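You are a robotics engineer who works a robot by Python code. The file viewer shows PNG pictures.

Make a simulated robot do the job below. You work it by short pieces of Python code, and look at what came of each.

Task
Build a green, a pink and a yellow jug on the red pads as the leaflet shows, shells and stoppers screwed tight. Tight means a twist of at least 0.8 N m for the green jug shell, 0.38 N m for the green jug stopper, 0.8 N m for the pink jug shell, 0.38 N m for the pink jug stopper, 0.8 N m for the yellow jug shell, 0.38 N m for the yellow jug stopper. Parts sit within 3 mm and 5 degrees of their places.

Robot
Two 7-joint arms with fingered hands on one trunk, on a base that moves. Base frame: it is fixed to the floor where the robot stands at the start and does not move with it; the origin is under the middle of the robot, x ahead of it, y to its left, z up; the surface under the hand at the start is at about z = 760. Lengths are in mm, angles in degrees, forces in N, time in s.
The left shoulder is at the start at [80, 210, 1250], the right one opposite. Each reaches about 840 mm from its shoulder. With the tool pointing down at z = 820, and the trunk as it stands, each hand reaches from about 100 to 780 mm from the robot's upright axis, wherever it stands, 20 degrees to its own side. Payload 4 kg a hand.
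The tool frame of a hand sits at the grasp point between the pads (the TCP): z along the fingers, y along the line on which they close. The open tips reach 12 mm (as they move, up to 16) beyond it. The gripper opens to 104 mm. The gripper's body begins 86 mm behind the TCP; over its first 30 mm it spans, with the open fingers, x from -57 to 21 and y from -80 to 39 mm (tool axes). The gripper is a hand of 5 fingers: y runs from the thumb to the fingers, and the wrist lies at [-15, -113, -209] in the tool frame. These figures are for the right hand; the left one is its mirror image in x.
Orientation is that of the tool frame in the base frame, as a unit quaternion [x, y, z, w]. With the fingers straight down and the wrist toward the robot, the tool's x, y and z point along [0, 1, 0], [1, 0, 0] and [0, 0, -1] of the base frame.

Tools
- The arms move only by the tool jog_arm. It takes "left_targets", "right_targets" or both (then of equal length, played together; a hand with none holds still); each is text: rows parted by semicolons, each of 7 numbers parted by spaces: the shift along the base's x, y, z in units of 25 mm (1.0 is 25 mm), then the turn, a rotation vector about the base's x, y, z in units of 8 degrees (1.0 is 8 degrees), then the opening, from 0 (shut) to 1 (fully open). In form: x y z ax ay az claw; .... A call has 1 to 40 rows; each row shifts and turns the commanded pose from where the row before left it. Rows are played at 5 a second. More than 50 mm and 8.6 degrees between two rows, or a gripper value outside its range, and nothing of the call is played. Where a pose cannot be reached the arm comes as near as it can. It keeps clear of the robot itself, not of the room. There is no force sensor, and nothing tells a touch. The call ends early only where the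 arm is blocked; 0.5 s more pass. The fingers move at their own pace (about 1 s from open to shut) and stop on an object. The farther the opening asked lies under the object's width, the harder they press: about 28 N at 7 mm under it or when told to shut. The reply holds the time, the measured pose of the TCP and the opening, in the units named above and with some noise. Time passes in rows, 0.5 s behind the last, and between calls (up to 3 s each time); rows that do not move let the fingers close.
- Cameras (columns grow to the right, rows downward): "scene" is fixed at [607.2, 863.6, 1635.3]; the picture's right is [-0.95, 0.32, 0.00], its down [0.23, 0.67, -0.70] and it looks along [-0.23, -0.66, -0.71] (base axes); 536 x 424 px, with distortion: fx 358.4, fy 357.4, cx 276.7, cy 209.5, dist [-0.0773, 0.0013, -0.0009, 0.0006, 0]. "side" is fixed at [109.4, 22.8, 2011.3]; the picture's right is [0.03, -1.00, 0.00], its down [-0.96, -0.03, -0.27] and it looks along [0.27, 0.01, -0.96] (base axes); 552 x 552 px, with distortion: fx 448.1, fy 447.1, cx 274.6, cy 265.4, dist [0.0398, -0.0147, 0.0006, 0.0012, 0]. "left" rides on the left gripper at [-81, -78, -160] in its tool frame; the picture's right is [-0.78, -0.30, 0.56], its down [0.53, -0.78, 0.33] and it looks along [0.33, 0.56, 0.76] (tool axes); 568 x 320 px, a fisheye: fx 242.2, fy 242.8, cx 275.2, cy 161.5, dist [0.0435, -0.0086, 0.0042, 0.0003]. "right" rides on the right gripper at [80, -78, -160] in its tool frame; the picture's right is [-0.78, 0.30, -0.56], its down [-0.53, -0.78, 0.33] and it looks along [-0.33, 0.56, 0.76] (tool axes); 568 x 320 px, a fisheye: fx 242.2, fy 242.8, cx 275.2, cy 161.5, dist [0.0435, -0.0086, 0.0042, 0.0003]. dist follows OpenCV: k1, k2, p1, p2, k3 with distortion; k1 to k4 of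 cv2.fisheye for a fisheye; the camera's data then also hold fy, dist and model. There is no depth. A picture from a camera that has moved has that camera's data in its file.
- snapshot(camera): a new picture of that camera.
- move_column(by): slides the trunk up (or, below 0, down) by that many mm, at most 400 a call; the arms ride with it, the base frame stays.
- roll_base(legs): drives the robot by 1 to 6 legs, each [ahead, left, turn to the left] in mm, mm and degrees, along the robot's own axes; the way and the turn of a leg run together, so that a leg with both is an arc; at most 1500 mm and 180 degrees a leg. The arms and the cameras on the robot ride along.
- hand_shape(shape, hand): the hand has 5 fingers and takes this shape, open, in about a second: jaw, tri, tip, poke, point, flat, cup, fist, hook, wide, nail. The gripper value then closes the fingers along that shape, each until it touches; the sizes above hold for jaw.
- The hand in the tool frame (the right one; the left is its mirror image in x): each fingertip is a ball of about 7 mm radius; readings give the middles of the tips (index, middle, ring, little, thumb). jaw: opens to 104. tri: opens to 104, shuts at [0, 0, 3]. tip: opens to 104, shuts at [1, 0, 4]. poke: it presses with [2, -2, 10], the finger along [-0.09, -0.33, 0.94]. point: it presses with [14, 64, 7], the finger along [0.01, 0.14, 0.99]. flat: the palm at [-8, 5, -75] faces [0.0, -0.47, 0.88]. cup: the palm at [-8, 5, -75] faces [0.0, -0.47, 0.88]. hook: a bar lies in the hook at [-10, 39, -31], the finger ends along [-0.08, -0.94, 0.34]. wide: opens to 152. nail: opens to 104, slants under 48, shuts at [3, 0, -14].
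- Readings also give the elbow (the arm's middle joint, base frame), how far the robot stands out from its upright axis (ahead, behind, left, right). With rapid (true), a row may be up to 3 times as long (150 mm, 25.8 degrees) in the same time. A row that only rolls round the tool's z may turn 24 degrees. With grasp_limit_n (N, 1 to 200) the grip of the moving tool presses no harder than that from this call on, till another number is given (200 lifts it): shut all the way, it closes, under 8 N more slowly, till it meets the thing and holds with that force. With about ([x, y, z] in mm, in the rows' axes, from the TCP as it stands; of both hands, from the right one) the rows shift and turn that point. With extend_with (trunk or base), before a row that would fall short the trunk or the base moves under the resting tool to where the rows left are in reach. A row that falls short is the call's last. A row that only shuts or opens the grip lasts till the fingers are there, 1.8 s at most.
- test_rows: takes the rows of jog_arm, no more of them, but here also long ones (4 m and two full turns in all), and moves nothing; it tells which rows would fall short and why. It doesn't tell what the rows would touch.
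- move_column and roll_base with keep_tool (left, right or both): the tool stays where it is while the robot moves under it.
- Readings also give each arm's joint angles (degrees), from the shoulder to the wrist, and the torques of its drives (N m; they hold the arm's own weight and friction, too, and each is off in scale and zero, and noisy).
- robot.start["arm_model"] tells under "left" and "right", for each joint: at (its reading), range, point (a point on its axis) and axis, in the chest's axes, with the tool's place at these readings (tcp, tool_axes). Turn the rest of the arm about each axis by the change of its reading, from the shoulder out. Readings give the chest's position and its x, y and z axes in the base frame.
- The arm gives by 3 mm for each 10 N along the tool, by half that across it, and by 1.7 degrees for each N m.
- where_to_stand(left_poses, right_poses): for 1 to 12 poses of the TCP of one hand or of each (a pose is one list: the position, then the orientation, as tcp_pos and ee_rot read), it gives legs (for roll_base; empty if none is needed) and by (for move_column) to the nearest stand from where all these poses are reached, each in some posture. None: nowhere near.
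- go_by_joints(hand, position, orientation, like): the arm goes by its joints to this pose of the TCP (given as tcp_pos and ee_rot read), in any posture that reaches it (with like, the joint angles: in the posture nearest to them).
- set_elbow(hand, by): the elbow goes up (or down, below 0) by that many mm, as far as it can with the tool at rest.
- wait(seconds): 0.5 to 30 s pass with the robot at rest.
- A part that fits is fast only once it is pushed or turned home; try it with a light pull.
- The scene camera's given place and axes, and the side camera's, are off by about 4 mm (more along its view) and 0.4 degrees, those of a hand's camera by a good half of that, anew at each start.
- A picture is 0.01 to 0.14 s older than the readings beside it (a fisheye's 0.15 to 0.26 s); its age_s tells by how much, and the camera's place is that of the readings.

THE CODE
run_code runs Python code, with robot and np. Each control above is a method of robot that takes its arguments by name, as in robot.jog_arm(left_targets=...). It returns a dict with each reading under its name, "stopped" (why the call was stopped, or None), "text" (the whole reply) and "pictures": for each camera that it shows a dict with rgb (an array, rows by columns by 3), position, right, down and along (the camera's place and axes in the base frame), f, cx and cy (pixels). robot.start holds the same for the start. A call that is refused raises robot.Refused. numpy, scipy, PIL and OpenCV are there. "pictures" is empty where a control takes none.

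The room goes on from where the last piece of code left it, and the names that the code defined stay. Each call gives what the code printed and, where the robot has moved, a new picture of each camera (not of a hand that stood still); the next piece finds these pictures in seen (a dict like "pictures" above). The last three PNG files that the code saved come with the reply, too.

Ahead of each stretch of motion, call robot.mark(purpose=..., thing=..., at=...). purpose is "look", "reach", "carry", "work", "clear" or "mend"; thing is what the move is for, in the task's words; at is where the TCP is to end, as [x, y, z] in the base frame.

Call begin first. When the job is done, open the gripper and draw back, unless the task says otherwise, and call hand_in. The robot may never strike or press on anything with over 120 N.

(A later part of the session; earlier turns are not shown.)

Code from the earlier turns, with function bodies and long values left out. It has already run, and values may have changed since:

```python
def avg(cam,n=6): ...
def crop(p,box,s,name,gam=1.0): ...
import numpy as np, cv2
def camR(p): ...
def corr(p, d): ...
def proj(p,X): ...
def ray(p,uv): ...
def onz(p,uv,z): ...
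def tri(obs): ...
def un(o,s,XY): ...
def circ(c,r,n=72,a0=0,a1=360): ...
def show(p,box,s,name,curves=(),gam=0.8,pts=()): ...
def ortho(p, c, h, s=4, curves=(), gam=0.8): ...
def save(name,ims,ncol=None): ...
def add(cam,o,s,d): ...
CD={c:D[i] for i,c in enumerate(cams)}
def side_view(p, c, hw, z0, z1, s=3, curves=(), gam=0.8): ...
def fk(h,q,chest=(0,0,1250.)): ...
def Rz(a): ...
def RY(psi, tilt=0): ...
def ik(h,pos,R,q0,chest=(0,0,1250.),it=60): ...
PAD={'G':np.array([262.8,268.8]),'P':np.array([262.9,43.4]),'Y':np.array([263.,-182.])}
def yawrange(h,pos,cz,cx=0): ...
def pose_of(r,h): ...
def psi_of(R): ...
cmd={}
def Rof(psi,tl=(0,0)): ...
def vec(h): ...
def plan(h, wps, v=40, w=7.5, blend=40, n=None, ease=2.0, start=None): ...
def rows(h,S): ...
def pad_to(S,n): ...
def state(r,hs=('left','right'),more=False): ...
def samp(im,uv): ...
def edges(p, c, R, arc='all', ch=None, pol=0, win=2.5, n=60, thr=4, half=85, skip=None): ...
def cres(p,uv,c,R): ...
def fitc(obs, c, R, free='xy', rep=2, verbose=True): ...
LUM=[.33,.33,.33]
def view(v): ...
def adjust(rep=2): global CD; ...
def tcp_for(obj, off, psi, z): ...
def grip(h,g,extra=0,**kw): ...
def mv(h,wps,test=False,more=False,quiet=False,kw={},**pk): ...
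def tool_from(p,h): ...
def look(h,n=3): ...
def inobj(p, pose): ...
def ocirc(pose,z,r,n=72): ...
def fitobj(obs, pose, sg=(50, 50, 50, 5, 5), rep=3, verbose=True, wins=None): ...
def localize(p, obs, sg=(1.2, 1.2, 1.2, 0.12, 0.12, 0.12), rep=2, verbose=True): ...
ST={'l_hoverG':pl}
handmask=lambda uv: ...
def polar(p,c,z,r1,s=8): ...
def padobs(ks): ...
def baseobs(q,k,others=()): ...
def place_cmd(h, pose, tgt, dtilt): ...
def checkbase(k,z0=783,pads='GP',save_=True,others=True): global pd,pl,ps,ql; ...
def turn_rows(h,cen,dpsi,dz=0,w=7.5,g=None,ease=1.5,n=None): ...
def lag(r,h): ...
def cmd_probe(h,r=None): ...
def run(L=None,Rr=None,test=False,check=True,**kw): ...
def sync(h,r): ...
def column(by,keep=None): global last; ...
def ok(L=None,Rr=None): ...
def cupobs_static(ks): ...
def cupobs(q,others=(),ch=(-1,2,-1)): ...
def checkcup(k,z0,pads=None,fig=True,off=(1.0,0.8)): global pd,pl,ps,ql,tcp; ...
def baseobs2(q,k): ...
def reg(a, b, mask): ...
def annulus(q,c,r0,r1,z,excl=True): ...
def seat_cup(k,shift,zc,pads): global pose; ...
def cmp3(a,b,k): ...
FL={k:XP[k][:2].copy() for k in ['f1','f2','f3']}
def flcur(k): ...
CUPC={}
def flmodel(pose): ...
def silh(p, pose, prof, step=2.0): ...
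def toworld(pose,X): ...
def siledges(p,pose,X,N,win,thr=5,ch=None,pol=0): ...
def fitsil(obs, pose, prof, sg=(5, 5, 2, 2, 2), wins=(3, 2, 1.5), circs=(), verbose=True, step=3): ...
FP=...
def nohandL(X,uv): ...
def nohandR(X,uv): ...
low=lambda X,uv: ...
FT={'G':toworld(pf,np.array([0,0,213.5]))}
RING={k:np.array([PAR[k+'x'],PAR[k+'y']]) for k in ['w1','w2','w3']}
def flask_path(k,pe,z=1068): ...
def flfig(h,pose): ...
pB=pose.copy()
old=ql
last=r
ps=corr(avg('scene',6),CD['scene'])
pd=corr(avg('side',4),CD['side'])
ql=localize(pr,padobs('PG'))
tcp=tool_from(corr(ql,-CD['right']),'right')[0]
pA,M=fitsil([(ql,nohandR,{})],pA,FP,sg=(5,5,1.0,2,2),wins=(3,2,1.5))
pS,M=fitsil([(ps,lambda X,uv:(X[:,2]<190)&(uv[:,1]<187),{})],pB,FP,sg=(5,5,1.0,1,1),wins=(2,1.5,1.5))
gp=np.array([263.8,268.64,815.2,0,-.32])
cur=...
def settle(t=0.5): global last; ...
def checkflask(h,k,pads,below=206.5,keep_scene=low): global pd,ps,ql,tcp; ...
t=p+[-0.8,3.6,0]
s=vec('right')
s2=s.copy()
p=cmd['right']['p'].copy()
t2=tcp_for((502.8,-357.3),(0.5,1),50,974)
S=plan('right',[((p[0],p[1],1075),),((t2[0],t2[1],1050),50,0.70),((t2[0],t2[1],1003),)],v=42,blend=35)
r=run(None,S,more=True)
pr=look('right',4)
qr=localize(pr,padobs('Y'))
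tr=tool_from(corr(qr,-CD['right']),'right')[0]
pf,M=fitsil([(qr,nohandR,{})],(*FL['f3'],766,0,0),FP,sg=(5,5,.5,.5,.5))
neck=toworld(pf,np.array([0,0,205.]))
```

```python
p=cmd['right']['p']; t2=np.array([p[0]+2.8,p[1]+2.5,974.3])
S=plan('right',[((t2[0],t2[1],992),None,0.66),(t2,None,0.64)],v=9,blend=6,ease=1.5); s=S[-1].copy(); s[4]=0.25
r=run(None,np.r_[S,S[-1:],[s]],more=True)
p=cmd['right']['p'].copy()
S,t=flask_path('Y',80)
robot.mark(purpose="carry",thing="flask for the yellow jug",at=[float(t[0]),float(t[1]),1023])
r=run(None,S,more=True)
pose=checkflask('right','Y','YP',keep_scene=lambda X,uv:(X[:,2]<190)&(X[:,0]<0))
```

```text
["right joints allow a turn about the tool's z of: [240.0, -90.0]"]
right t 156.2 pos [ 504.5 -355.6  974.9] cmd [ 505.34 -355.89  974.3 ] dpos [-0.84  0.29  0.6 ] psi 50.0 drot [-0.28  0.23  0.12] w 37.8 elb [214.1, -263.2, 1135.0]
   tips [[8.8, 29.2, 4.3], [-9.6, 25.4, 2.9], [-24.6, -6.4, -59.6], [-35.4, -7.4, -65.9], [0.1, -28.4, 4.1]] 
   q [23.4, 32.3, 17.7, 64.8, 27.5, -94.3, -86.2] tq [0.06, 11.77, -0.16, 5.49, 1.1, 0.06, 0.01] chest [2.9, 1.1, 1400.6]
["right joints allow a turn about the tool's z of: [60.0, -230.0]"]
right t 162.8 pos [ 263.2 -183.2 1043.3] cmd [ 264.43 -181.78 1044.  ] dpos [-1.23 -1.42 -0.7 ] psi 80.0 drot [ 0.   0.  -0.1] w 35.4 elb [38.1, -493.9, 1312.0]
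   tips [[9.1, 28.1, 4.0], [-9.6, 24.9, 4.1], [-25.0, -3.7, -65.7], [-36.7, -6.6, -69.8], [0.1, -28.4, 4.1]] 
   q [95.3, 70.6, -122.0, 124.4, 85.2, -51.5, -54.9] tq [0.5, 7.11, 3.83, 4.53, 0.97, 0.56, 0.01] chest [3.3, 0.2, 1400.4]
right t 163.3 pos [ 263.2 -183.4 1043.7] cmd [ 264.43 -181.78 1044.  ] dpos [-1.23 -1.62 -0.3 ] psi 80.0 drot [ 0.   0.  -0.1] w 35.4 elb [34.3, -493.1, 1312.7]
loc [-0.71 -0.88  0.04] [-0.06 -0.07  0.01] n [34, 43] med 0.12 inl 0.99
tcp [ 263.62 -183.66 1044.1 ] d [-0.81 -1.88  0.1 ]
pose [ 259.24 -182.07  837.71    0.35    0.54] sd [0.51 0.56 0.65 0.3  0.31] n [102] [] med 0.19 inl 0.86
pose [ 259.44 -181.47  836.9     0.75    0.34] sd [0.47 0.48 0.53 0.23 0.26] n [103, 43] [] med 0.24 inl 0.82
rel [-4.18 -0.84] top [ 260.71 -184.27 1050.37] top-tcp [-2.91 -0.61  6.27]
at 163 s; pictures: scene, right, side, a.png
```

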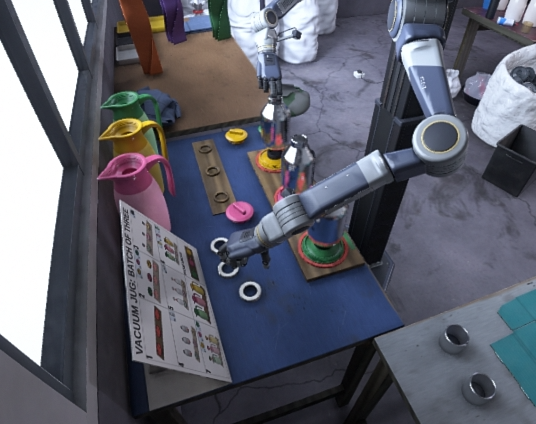

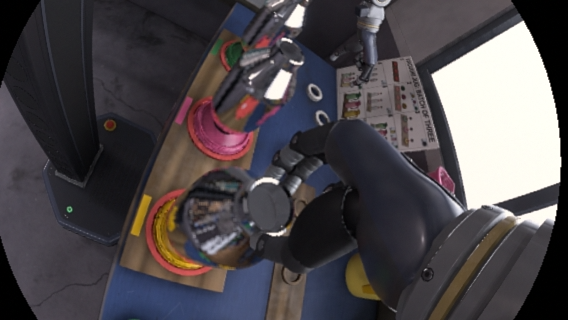

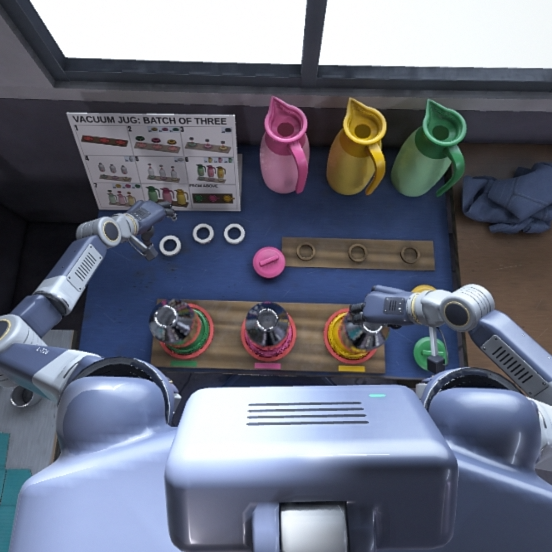

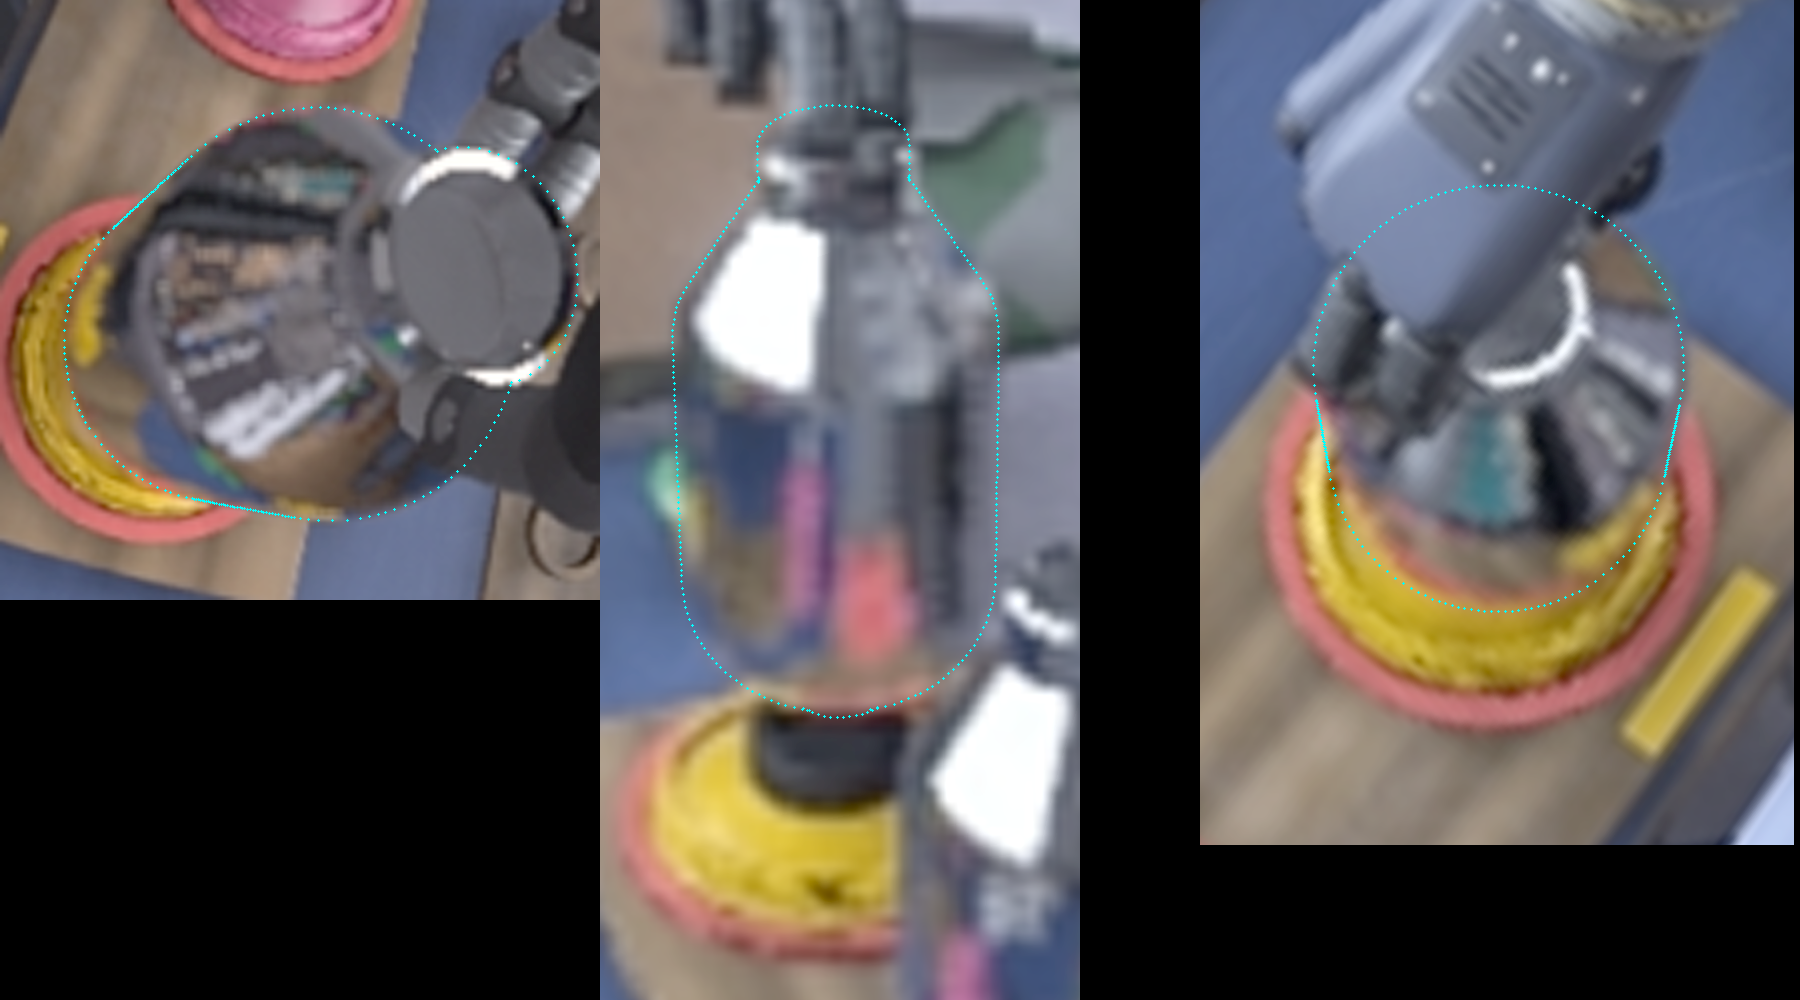

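```python
p=cmd['right']['p']; t=p+[3.9,1.0,0]
r=mv('right',[((t[0],t[1],1036),),((t[0],t[1],1018.5),)],v=3.5,blend=2,more=True)
pose=checkflask('right','Y','YP',keep_scene=lambda X,uv:(X[:,2]<190)&(X[:,0]>0))
```

```text
["right joints allow a turn about the tool's z of: [50.0, -230.0]"]
right t 165.6 pos [ 268.3 -179.6 1024.3] cmd [ 268.33 -180.78 1018.5 ] dpos [-0.03  1.18  5.8 ] psi 80.0 drot [-0.02 -0.23 -0.1 ] w 35.4 elb [41.6, -490.5, 1298.7]
   tips [[9.1, 28.1, 4.0], [-9.6, 24.9, 4.1], [-25.0, -3.7, -65.7], [-36.7, -6.6, -69.8], [0.1, -28.4, 4.1]] 
   q [94.5, 68.0, -124.5, 121.0, 83.3, -49.8, -56.4] tq [-0.49, 6.98, 1.75, 2.38, -0.01, 0.13, 0.04] chest [1.8, 1.7, 1400.3]
right t 166.1 pos [ 268.4 -179.6 1024.3] cmd [ 268.33 -180.78 1018.5 ] dpos [0.07 1.18 5.8 ] psi 80.0 drot [-0.02 -0.23 -0.1 ] w 35.6 elb [42.2, -489.9, 1299.0]
loc [-0.23 -0.79  0.06] [-0.06 -0.03  0.01] n [35, 42] med 0.14 inl 1.00
tcp [ 267.72 -181.78 1023.62] d [-0.61 -1.    5.12]
pose [ 274.49 -180.16  817.7     0.29   -3.62] sd [0.69 0.6  0.64 0.29 0.33] n [99] [] med 0.41 inl 0.68
pose [ 275.22 -180.29  818.5     0.31   -4.22] sd [0.61 0.58 0.62 0.3  0.35] n [94, 41] [] med 0.44 inl 0.68
rel [11.6   0.33] top [ 259.5  -181.43 1031.42] top-tcp [-8.22  0.34  7.8 ]
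at 166 s; pictures: scene, right, side, a.png
```

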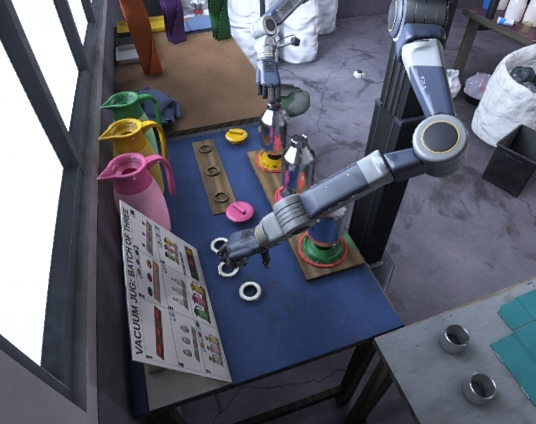

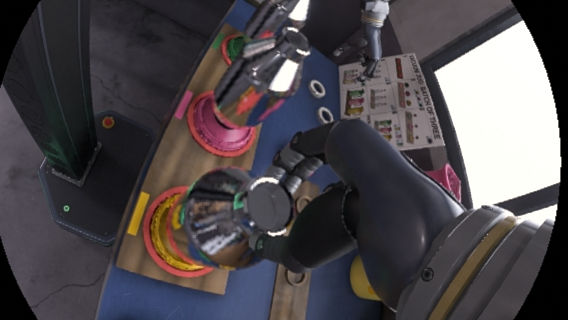

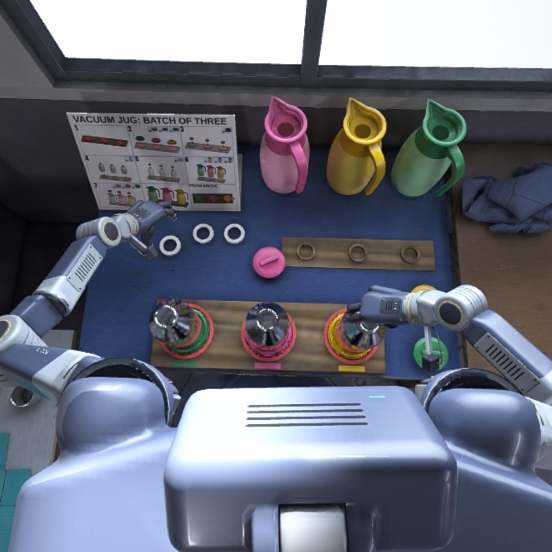

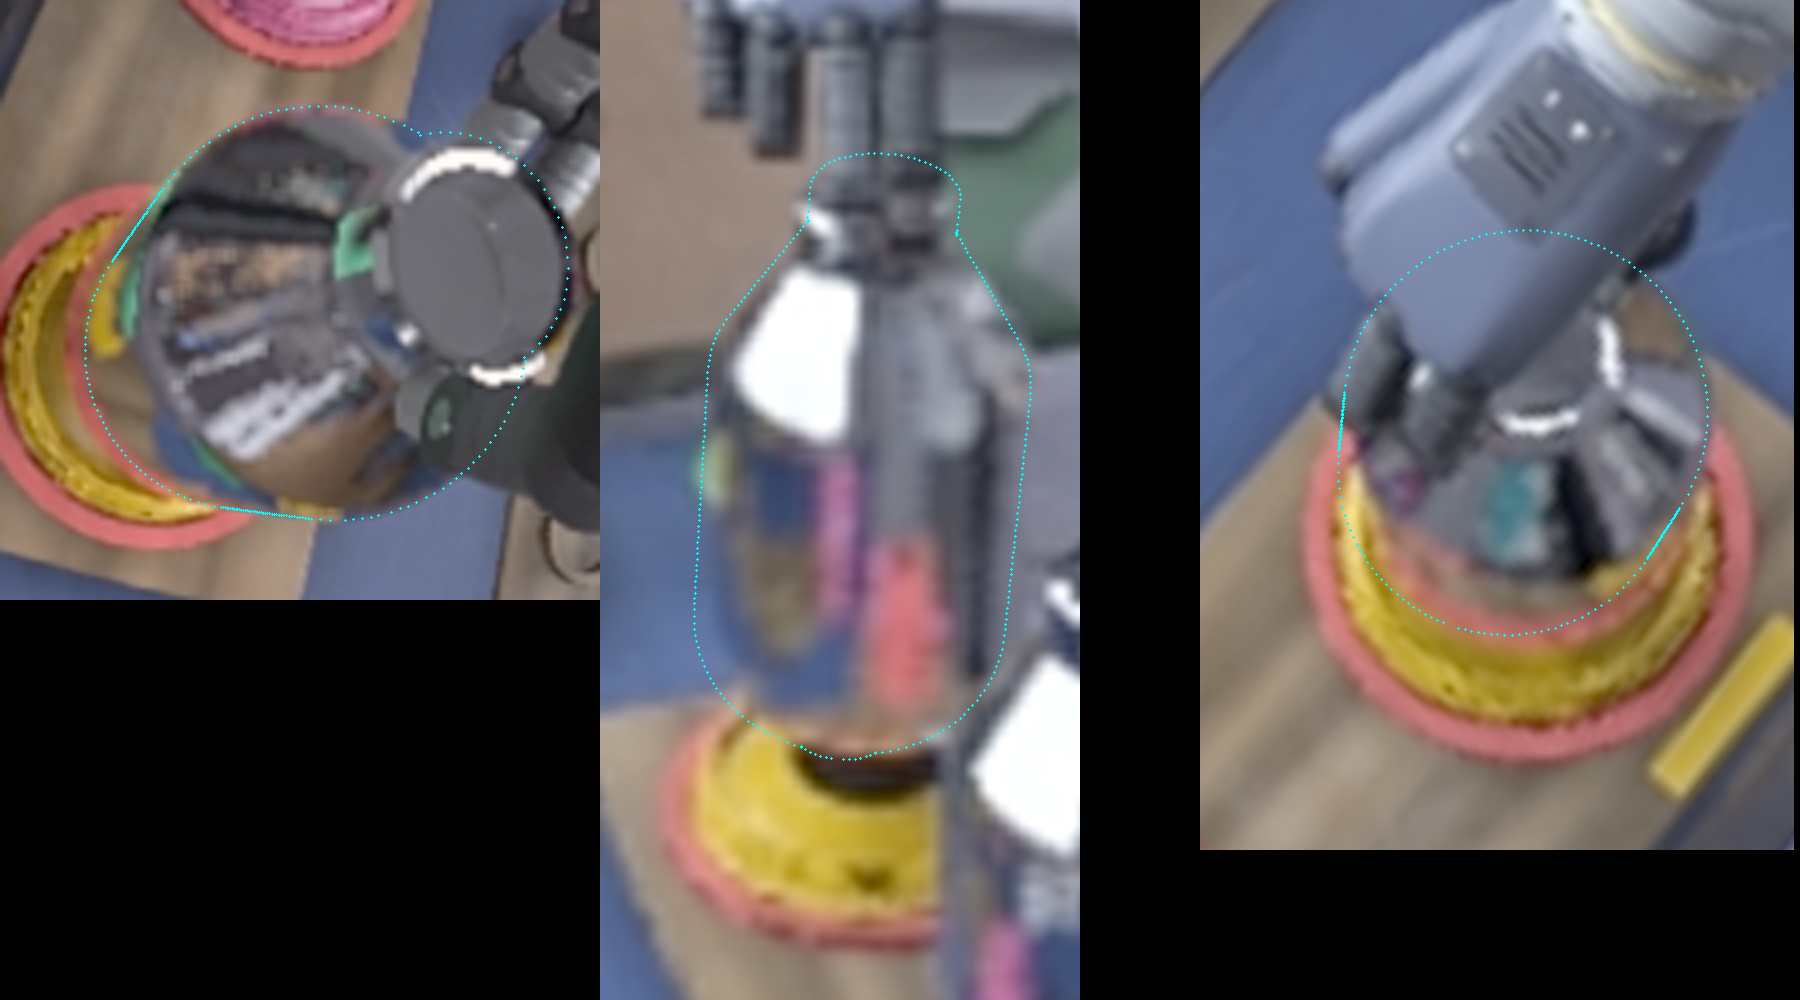

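```python
pose,M=fitsil([(ql,nohandR,{}),(ps,lambda X,uv:(X[:,2]<190)&(X[:,0]>0),{}),(pd,lambda X,uv:X[:,1]>0,{})],(263.4,-180.3,816,0.5,0.4),FP,sg=(5,5,1.0,2,2),wins=(2,1.5,1.5))
print('rel',pose[:2]-CUPC['Y'][:2],'top',toworld(pose,np.array([0,0,213.5]))); flfig('right',pose)
```

```text
pose [ 264.02 -180.82  816.39    0.36    0.3 ] sd [0.47 0.41 0.53 0.22 0.3 ] n [110, 50, 68] [] med 0.37 inl 0.72
rel [ 0.4 -0.2] top [ 265.14 -182.14 1029.88]
at 166 s; pictures: a.png
```

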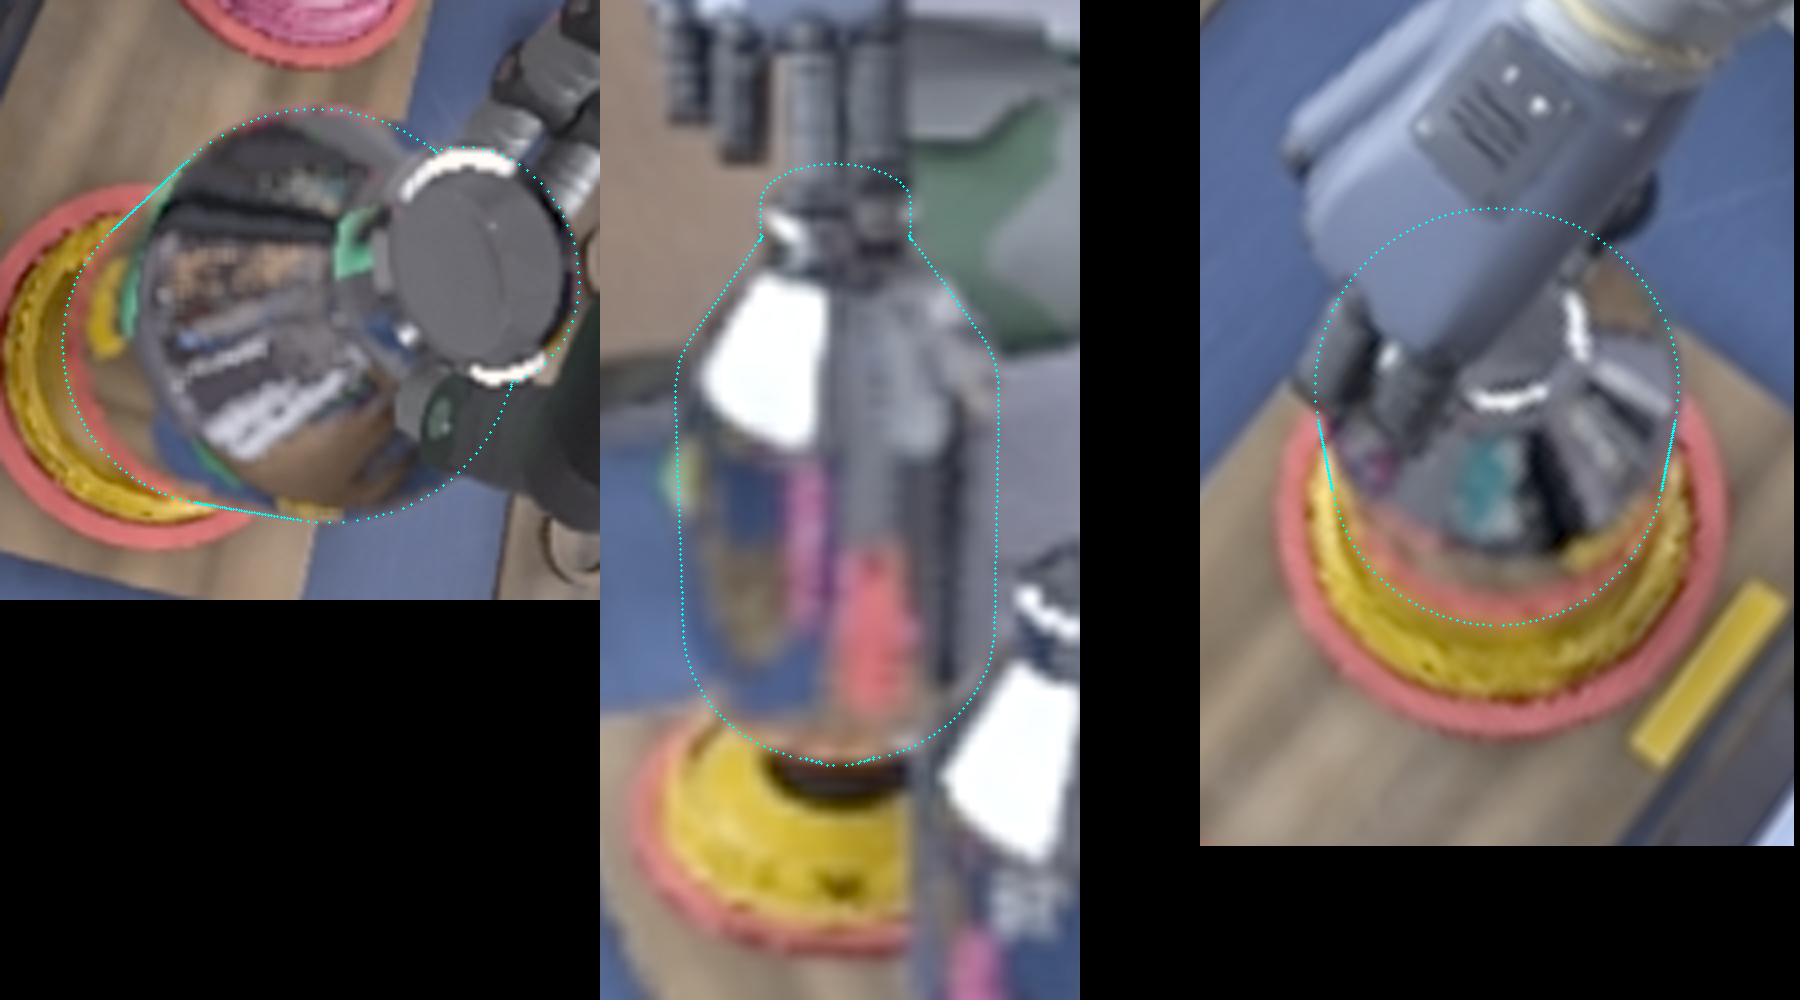

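```python
robot.mark(purpose="clear",thing="flask for the yellow jug",at=[267,-181,1090])
s=vec('right'); s[:3]+=[-1.2,0.8,3.8]; s2=s.copy(); s2[4]=0.68
r=run(None,np.array([s,s2]))
settle(); pr=look('right',4); qr=localize(pr,padobs('YP'))
pf,M=fitsil([(qr,nohandR,{})],(*CUPC['Y'][:2],815.5,0,0),FP,sg=(5,5,.5,2,2),wins=(2,1.5,1.5)); FT['Y']=toworld(pf,np.array([0,0,213.5])); print('Y top',FT['Y'])
# left hand: ring from the hover picture
pl=look('left',4)
def ringobs_static(ks): return [o for k in ks for o in [((*RING[k],773.3),30,dict(arc='all',ch=LUM,pol=-1,n=36,thr=15)),((*RING[k],773.3),19.2,dict(arc='all',ch=LUM,pol=1,n=24,thr=15))]]
ql=localize(pl,padobs('G')+ringobs_static(['w1','w2','w3'])); tcp=tool_from(corr(ql,-CD['left']),'left')[0]; print('left',tcp,tcp-cmd['left']['p']); ST['l_hw1']=ql
t=tcp_for(RING['w1'],(0.3,0.5),-30,773)
S=plan('left',[((t[0],t[1],795),-30,0.78)],v=30)
run(S,test=True)
```

```text
["right joints allow a turn about the tool's z of: [50.0, -230.0]"]
right t 167.8 pos [ 265.7 -179.7 1024.7] cmd [ 267.13 -179.98 1022.3 ] dpos [-1.43  0.28  2.4 ] psi 80.0 drot [-0.23  0.02 -0.1 ] w 71.7 elb [38.7, -489.6, 1295.5]
loc [ 0.56 -0.29 -0.15] [-0.04  0.03 -0.01] n [36, 42] med 0.13 inl 0.99
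pose [ 264.03 -180.73  815.53    0.51   -0.04] sd [0.48 0.42 0.44 0.2  0.27] n [112] [] med 0.27 inl 0.87
Y top [ 263.9  -182.64 1029.03]
loc [-0.51  0.35  0.39] [-0.05  0.02 -0.02] n [21, 36, 24, 36, 24, 36, 24] med 0.24 inl 0.98
left [507.91 335.67 900.55] [-1.86 -3.31  0.55]
6 rows: every row is in reach
at 168 s; pictures: scene, right, side
```

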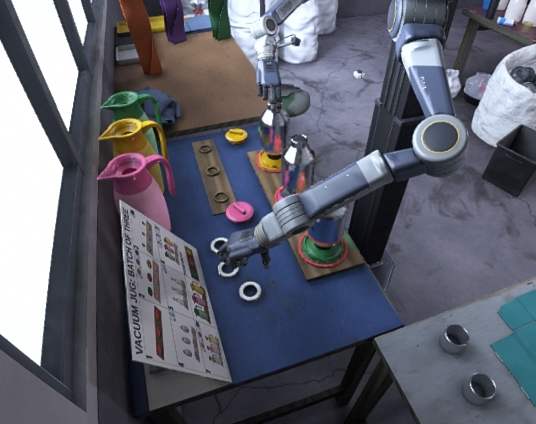

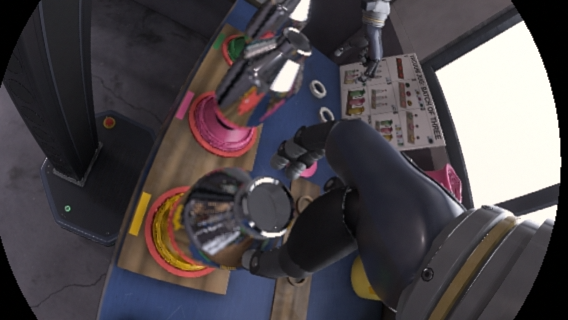

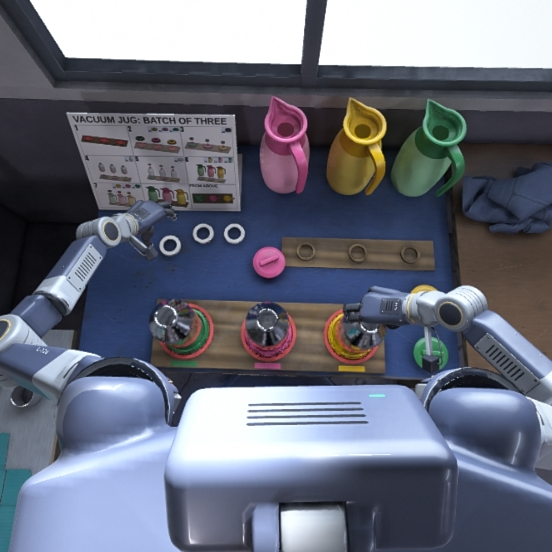

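```python
cmd['left']['p']=np.array([508.2,335.6,900.2])
t=tcp_for(RING['w1'],(0.3,0.5),-30,772.7)
robot.mark(purpose="reach",thing="white ring for the green jug",at=t.tolist())
p=cmd['right']['p'].copy()
SR=plan('right',[((p[0],p[1],1085),),((540,-300,1130),30,0.9)],v=36,blend=35)
S=plan('left',[((t[0],t[1],790),-30,0.78)],v=22,n=len(SR)-3)
S=np.r_[S,plan('left',[(t,None,0.76)],v=9,start=S[-1],ease=1)]
r=run(S,SR,more=True)
state(settle(),['left']); pl=look('left',3)
ql=localize(pl,ringobs_static(['w2','w3'])); tcp=tool_from(corr(ql,-CD['left']),'left')[0]; print('left',tcp,tcp-cmd['left']['p'])
def ringobs(q): return [(q,12.3,30,dict(arc='all',ch=LUM,pol=-1,n=60,thr=12,skip=lambda uv:~nohandL(None,uv+[8,0]))),(q,12.3,19.2,dict(arc='all',ch=LUM,pol=1,n=48,thr=12))]
pose,E=fitobj(ringobs(ql),(*RING['w1'],761,0,0),sg=(4,4,.5,.3,.3),wins=[4,2.5,1.5]); print('in tool',RY(-30).T@(pose[:3]-tcp))
```

```text
["left joints allow a turn about the tool's z of: [10.0, -10.0]", "right joints allow a turn about the tool's z of: [190.0, -140.0]"]
left t 171.7 pos [512.  341.6 773.3] cmd [509.63 338.72 772.7 ] dpos [2.37 2.88 0.6 ] psi -30.0 drot [ 0.08  0.31 -0.25] w 79.6 elb [191.2, 377.1, 1175.4]
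   tips [[-9.2, 47.9, 3.5], [8.0, 47.8, 4.1], [25.2, -6.7, -56.1], [35.6, -7.7, -62.1], [-0.1, -46.0, 3.3]] 
   q [50.9, 41.6, -88.8, 27.7, 113.8, -31.2, -84.7] tq [-1.16, 12.29, 2.26, 2.61, 0.45, 0.05, -0.04] chest [3.2, -0.8, 1399.3]
right t 171.7 pos [ 538.1 -300.6 1130.5] cmd [ 540. -300. 1130.] dpos [-1.9 -0.6  0.5] psi 30.0 drot [ 0.  0. -0.] w 93.2 elb [172.2, -491.3, 1356.5]
   tips [[9.2, 53.8, 4.7], [-8.7, 53.7, 3.5], [-25.1, -7.0, -55.4], [-36.3, -7.9, -62.9], [0.0, -54.4, 3.1]] 
   q [68.4, 81.0, -92.7, 88.2, 88.6, -50.7, -12.8] tq [-0.02, 11.43, 5.42, 1.47, 0.19, 0.86, 0.0] chest [3.2, -0.8, 1399.3]
left t 172.2 pos [512.1 341.4 773.4] cmd [509.63 338.72 772.7 ] dpos [2.47 2.68 0.7 ] psi -30.0 drot [ 0.08  0.31 -0.25] w 79.6 elb [191.2, 377.1, 1175.4]
loc [-0.47  0.29  1.31] [ 0.04 -0.   -0.05] n [36, 24, 34, 24] med 0.34 inl 0.84
left [511.55 341.1  773.63] [1.92 2.37 0.93]
pose [510.1  338.31 761.08  -0.    -0.01] sd [0.31 0.16 0.43 0.29 0.27] n [26, 43] med 0.36 inl 0.72
in tool [-3.14  0.14 12.55]
at 172 s; pictures: scene, right, left, side
```

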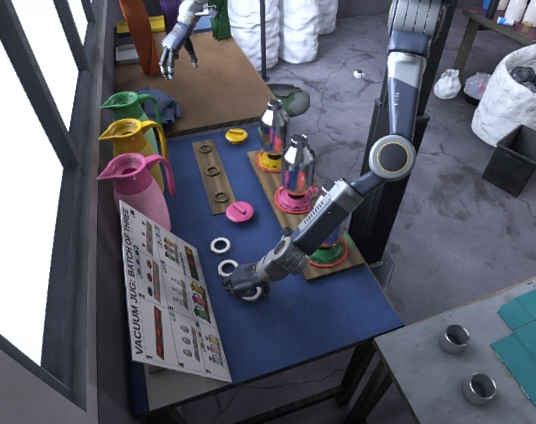

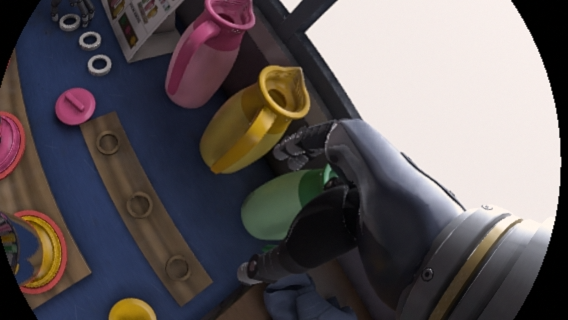

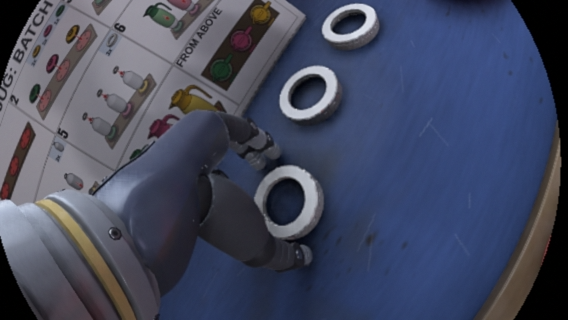

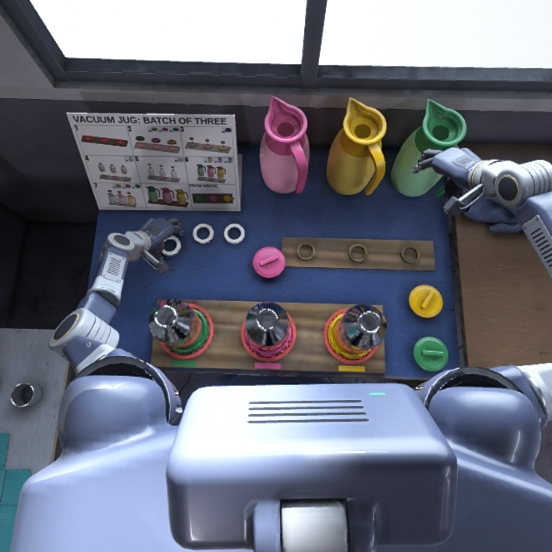

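```python
s=vec('left'); s[:3]+=[-1.7,-2.8,-0.6]; s[4]=0.72; s2=s.copy(); s2[4]=0.35
r=run(np.array([s,s2]),more=True)
p=cmd['left']['p'].copy()
t=tcp_for(FT['G'],(0,0.5),-85,1052)
robot.mark(purpose="carry",thing="white ring for the green jug",at=[float(t[0]),float(t[1]),1034])
S=plan('left',[((p[0],p[1],830),),((430,330,1075),-55),((t[0],t[1],1075),-85),(t,)],v=42,blend=50)
r=run(S,more=True)
def checkring(k,pads,below=12,off=(0,0.5)):
    global ql,ps,pd,tcp,pf
    state(settle(),['left'])
    pl=look('left',4); ps=corr(avg('scene',5),CD['scene']); pd=corr(avg('side',4),CD['side'])
    ql=localize(pl,padobs(pads)); tcp=tool_from(corr(ql,-CD['left']),'left')[0]; print('tcp',tcp,'d',tcp-cmd['left']['p'])
    c0=tcp+RY(cmd['left']['psi'])@np.array([off[0],off[1],below])
    pose,E=fitobj(ringobs(ql),(*c0,0,0),sg=(4,4,1.5,2,2),wins=[4,3,1.5,1.5],rep=4)
    print('rel',pose[:3]-FT[k],'in tool',RY(cmd['left']['psi']).T@(pose[:3]-tcp))
    cur=[ocirc(pose,12.3,30),ocirc(pose,12.3,19.2),ocirc(pose,0,30),circ(FT[k]-[0,0,1.5],24),circ(FT[k]-[0,0,17.5],24)]
    u=proj(ps,pose[:3])
    save('a.png',[show(ql,(235,145,355,265),7,None,cur,0.7),show(ps,(u[0]-25,u[1]-25,u[0]+25,u[1]+30),15,None,cur,0.7)])
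    return pose
pose=checkring('G','GP')
```

```text
["left joints allow a turn about the tool's z of: [20.0, -10.0]"]
left t 174.6 pos [509.2 338.1 774.6] cmd [507.93 335.92 772.1 ] dpos [1.27 2.18 2.5 ] psi -30.0 drot [ 0.04  0.16 -0.25] w 45.5 elb [186.1, 379.7, 1174.4]
   tips [[-8.5, 31.7, 3.6], [8.8, 33.5, 4.1], [25.4, -6.3, -65.0], [36.7, -4.6, -70.2], [-0.7, -34.6, 3.4]] 
   q [52.1, 41.2, -89.9, 29.4, 112.8, -30.6, -83.5] tq [-0.62, 11.23, 2.14, 2.84, 0.3, 0.13, 0.02] chest [3.3, -0.8, 1399.3]
["left joints allow a turn about the tool's z of: [200.0, -40.0]"]
left t 177.9 pos [ 264.   271.5 1052.2] cmd [ 262.56  269.12 1052.  ] dpos [1.44 2.38 0.2 ] psi -85.0 drot [ 0.12 -0.11 -0.19] w 44.2 elb [-0.8, 494.8, 1341.2]
   tips [[-8.5, 31.7, 3.6], [8.8, 33.5, 4.1], [24.9, -3.8, -65.5], [36.5, -4.7, -70.9], [-1.5, -34.2, 3.4]] 
   q [102.8, 77.3, -115.4, 114.8, 105.3, -62.6, -81.8] tq [-0.48, 9.0, 4.04, 2.31, 0.78, 0.11, 0.03] chest [2.7, -0.3, 1399.0]
left t 178.4 pos [ 263.6  271.5 1052.5] cmd [ 262.56  269.12 1052.  ] dpos [1.04 2.38 0.5 ] psi -85.0 drot [ 0.12 -0.11 -0.07] w 44.2 elb [-0.8, 494.8, 1341.2]
loc [-0.19  1.09  0.78] [-0.05  0.03 -0.01] n [35, 42] med 0.13 inl 0.99
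tcp [ 264.03  270.69 1052.66] d [1.47 1.57 0.66]
pose [ 263.46  269.3  1042.65   -1.17   -0.99] sd [0.62 0.55 0.93 1.03 1.06] n [6, 44] med 0.22 inl 0.92
rel [ 0.86  0.68 13.96] in tool [-0.69  1.33 10.01]
at 178 s; pictures: scene, left, side, a.png
```

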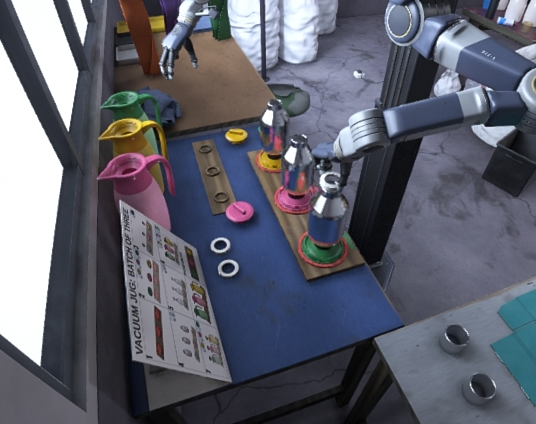

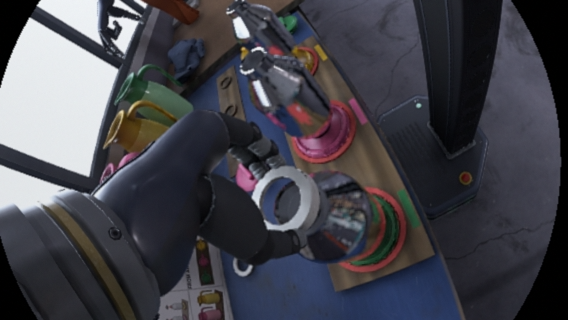

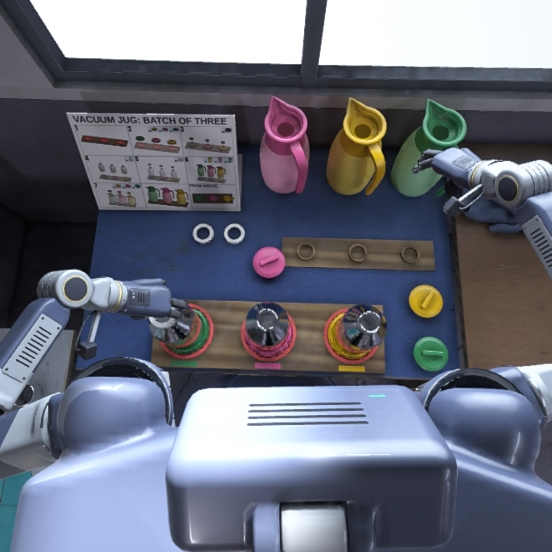

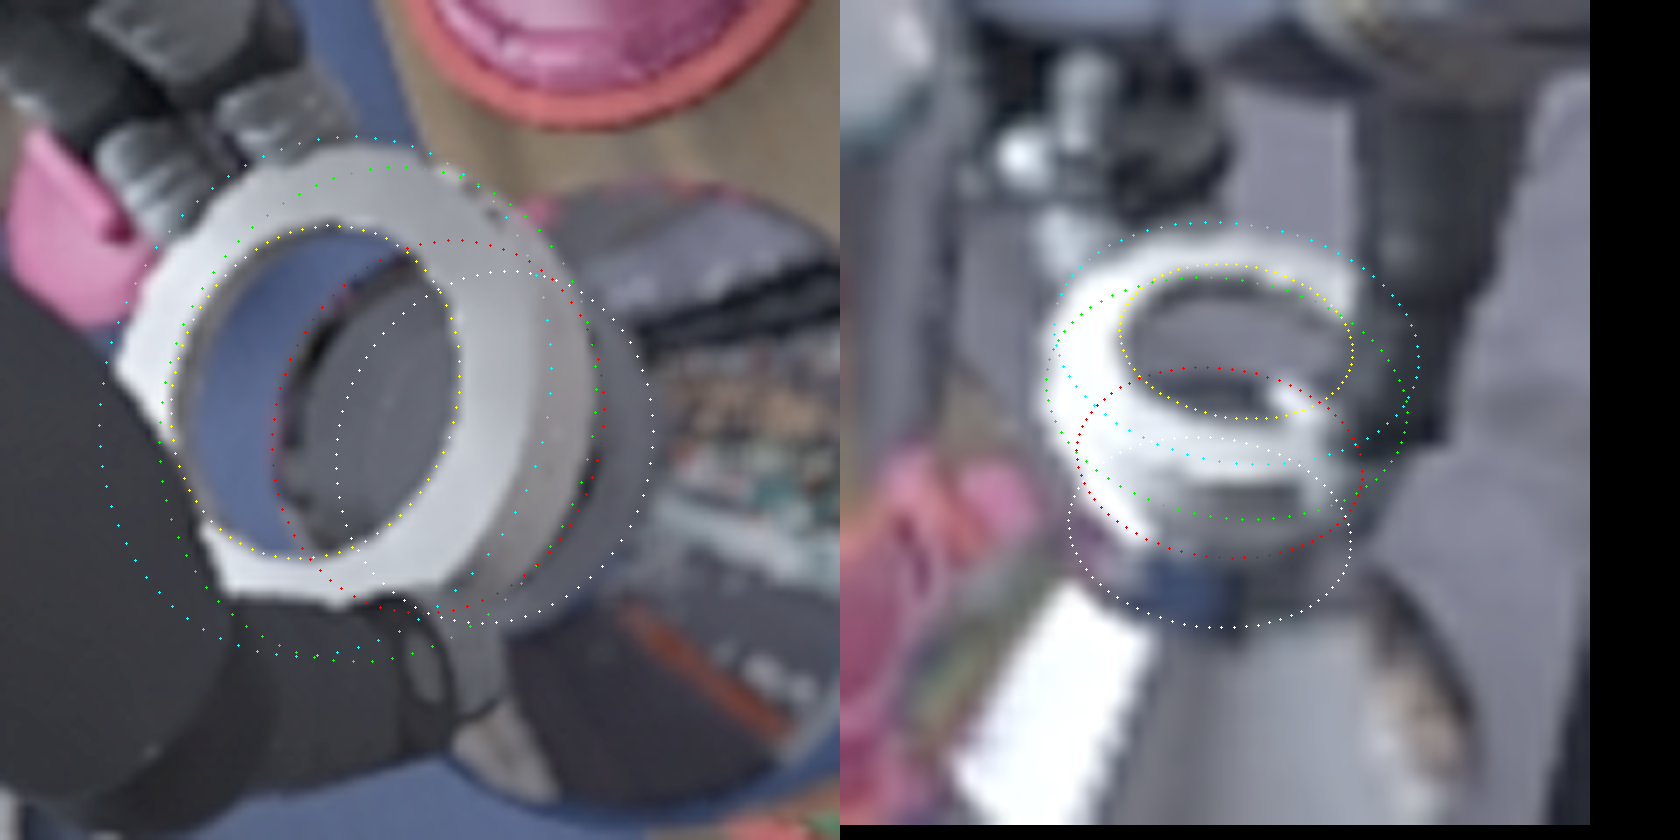

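```python
def ringobs(q): return [(q,12.0,29.1,dict(arc='all',ch=LUM,pol=-1,n=60,thr=10,skip=lambda uv:~nohandL(None,uv+[8,0]))),(q,12.3,19.7,dict(arc='all',ch=LUM,pol=1,n=48,thr=12))]
pose,E=fitobj(ringobs(ql),(264.5,268.3,1040.3,0,0),sg=(4,4,1.0,2,2),wins=[3,2,1.5,1.5],rep=4)
pf,M=fitsil([(ql,lambda X,uv:nohandL(X,uv)&(X[:,2]<170),{}),(ps,lambda X,uv:X[:,2]<170,{})],(263.8,268.6,815.2,0,-.3),FP,sg=(1,1,.5,1,1),wins=(2,1.5))
top=toworld(pf,np.array([0,0,213.5])); print('flask top',top,'rel',pose[:3]-top,'in tool',RY(-85).T@(pose[:3]-tcp))
```

```text
pose [ 264.34  268.28 1040.53   -0.58    0.91] sd [0.46 0.43 0.71 0.83 0.84] n [21, 44] med 0.24 inl 0.95
pose [263.77 268.85 815.34   0.01  -0.37] sd [0.48 0.45 0.41 0.27 0.31] n [99, 114] [] med 0.40 inl 0.73
flask top [ 262.39  268.8  1028.83] rel [ 1.95 -0.51 11.69] in tool [ 0.1   2.42 12.13]
at 178 s; pictures: none, as the robot has not moved
```

```python
FT['G']=top
p=cmd['left']['p']; t=p+[-1.8,0.5,0]
r=mv('left',[((t[0],t[1],1045),),((t[0],t[1],1032),)],v=3.5,blend=2,more=True)
pose=checkring('G','GP',12.2,(0,2.2))
```

```text
["left joints allow a turn about the tool's z of: [200.0, -40.0]"]
left t 180.2 pos [ 263.6  272.2 1034.1] cmd [ 260.76  269.62 1032.  ] dpos [2.84 2.58 2.1 ] psi -85.0 drot [ 0.12 -0.11 -0.07] w 44.2 elb [1.4, 492.9, 1334.9]
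   tips [[-8.5, 31.7, 3.6], [8.8, 33.5, 4.1], [24.9, -3.8, -65.5], [36.5, -4.7, -70.9], [-0.6, -33.7, 2.4]] 
   q [102.5, 75.6, -118.5, 112.6, 103.6, -60.5, -83.6] tq [-0.63, 8.49, 4.17, 2.74, 0.65, 0.14, -0.02] chest [1.8, -0.8, 1401.0]
left t 180.7 pos [ 263.6  272.4 1034.1] cmd [ 260.76  269.62 1032.  ] dpos [2.84 2.78 2.1 ] psi -85.0 drot [ 0.12 -0.11 -0.07] w 44.2 elb [1.4, 492.9, 1334.9]
loc [ 0.13 -0.73  0.66] [ 0.06 -0.04 -0.02] n [36, 42] med 0.13 inl 0.96
tcp [ 263.21  271.59 1033.76] d [2.45 1.97 1.76]
pose [ 264.06  269.58 1022.32   -0.26    0.58] sd [0.58 0.54 0.92 0.88 0.89] n [22, 42] med 0.15 inl 0.89
rel [ 1.67  0.79 -6.51] in tool [ 0.67  2.07 11.43]
at 181 s; pictures: scene, left, side, a.png
```

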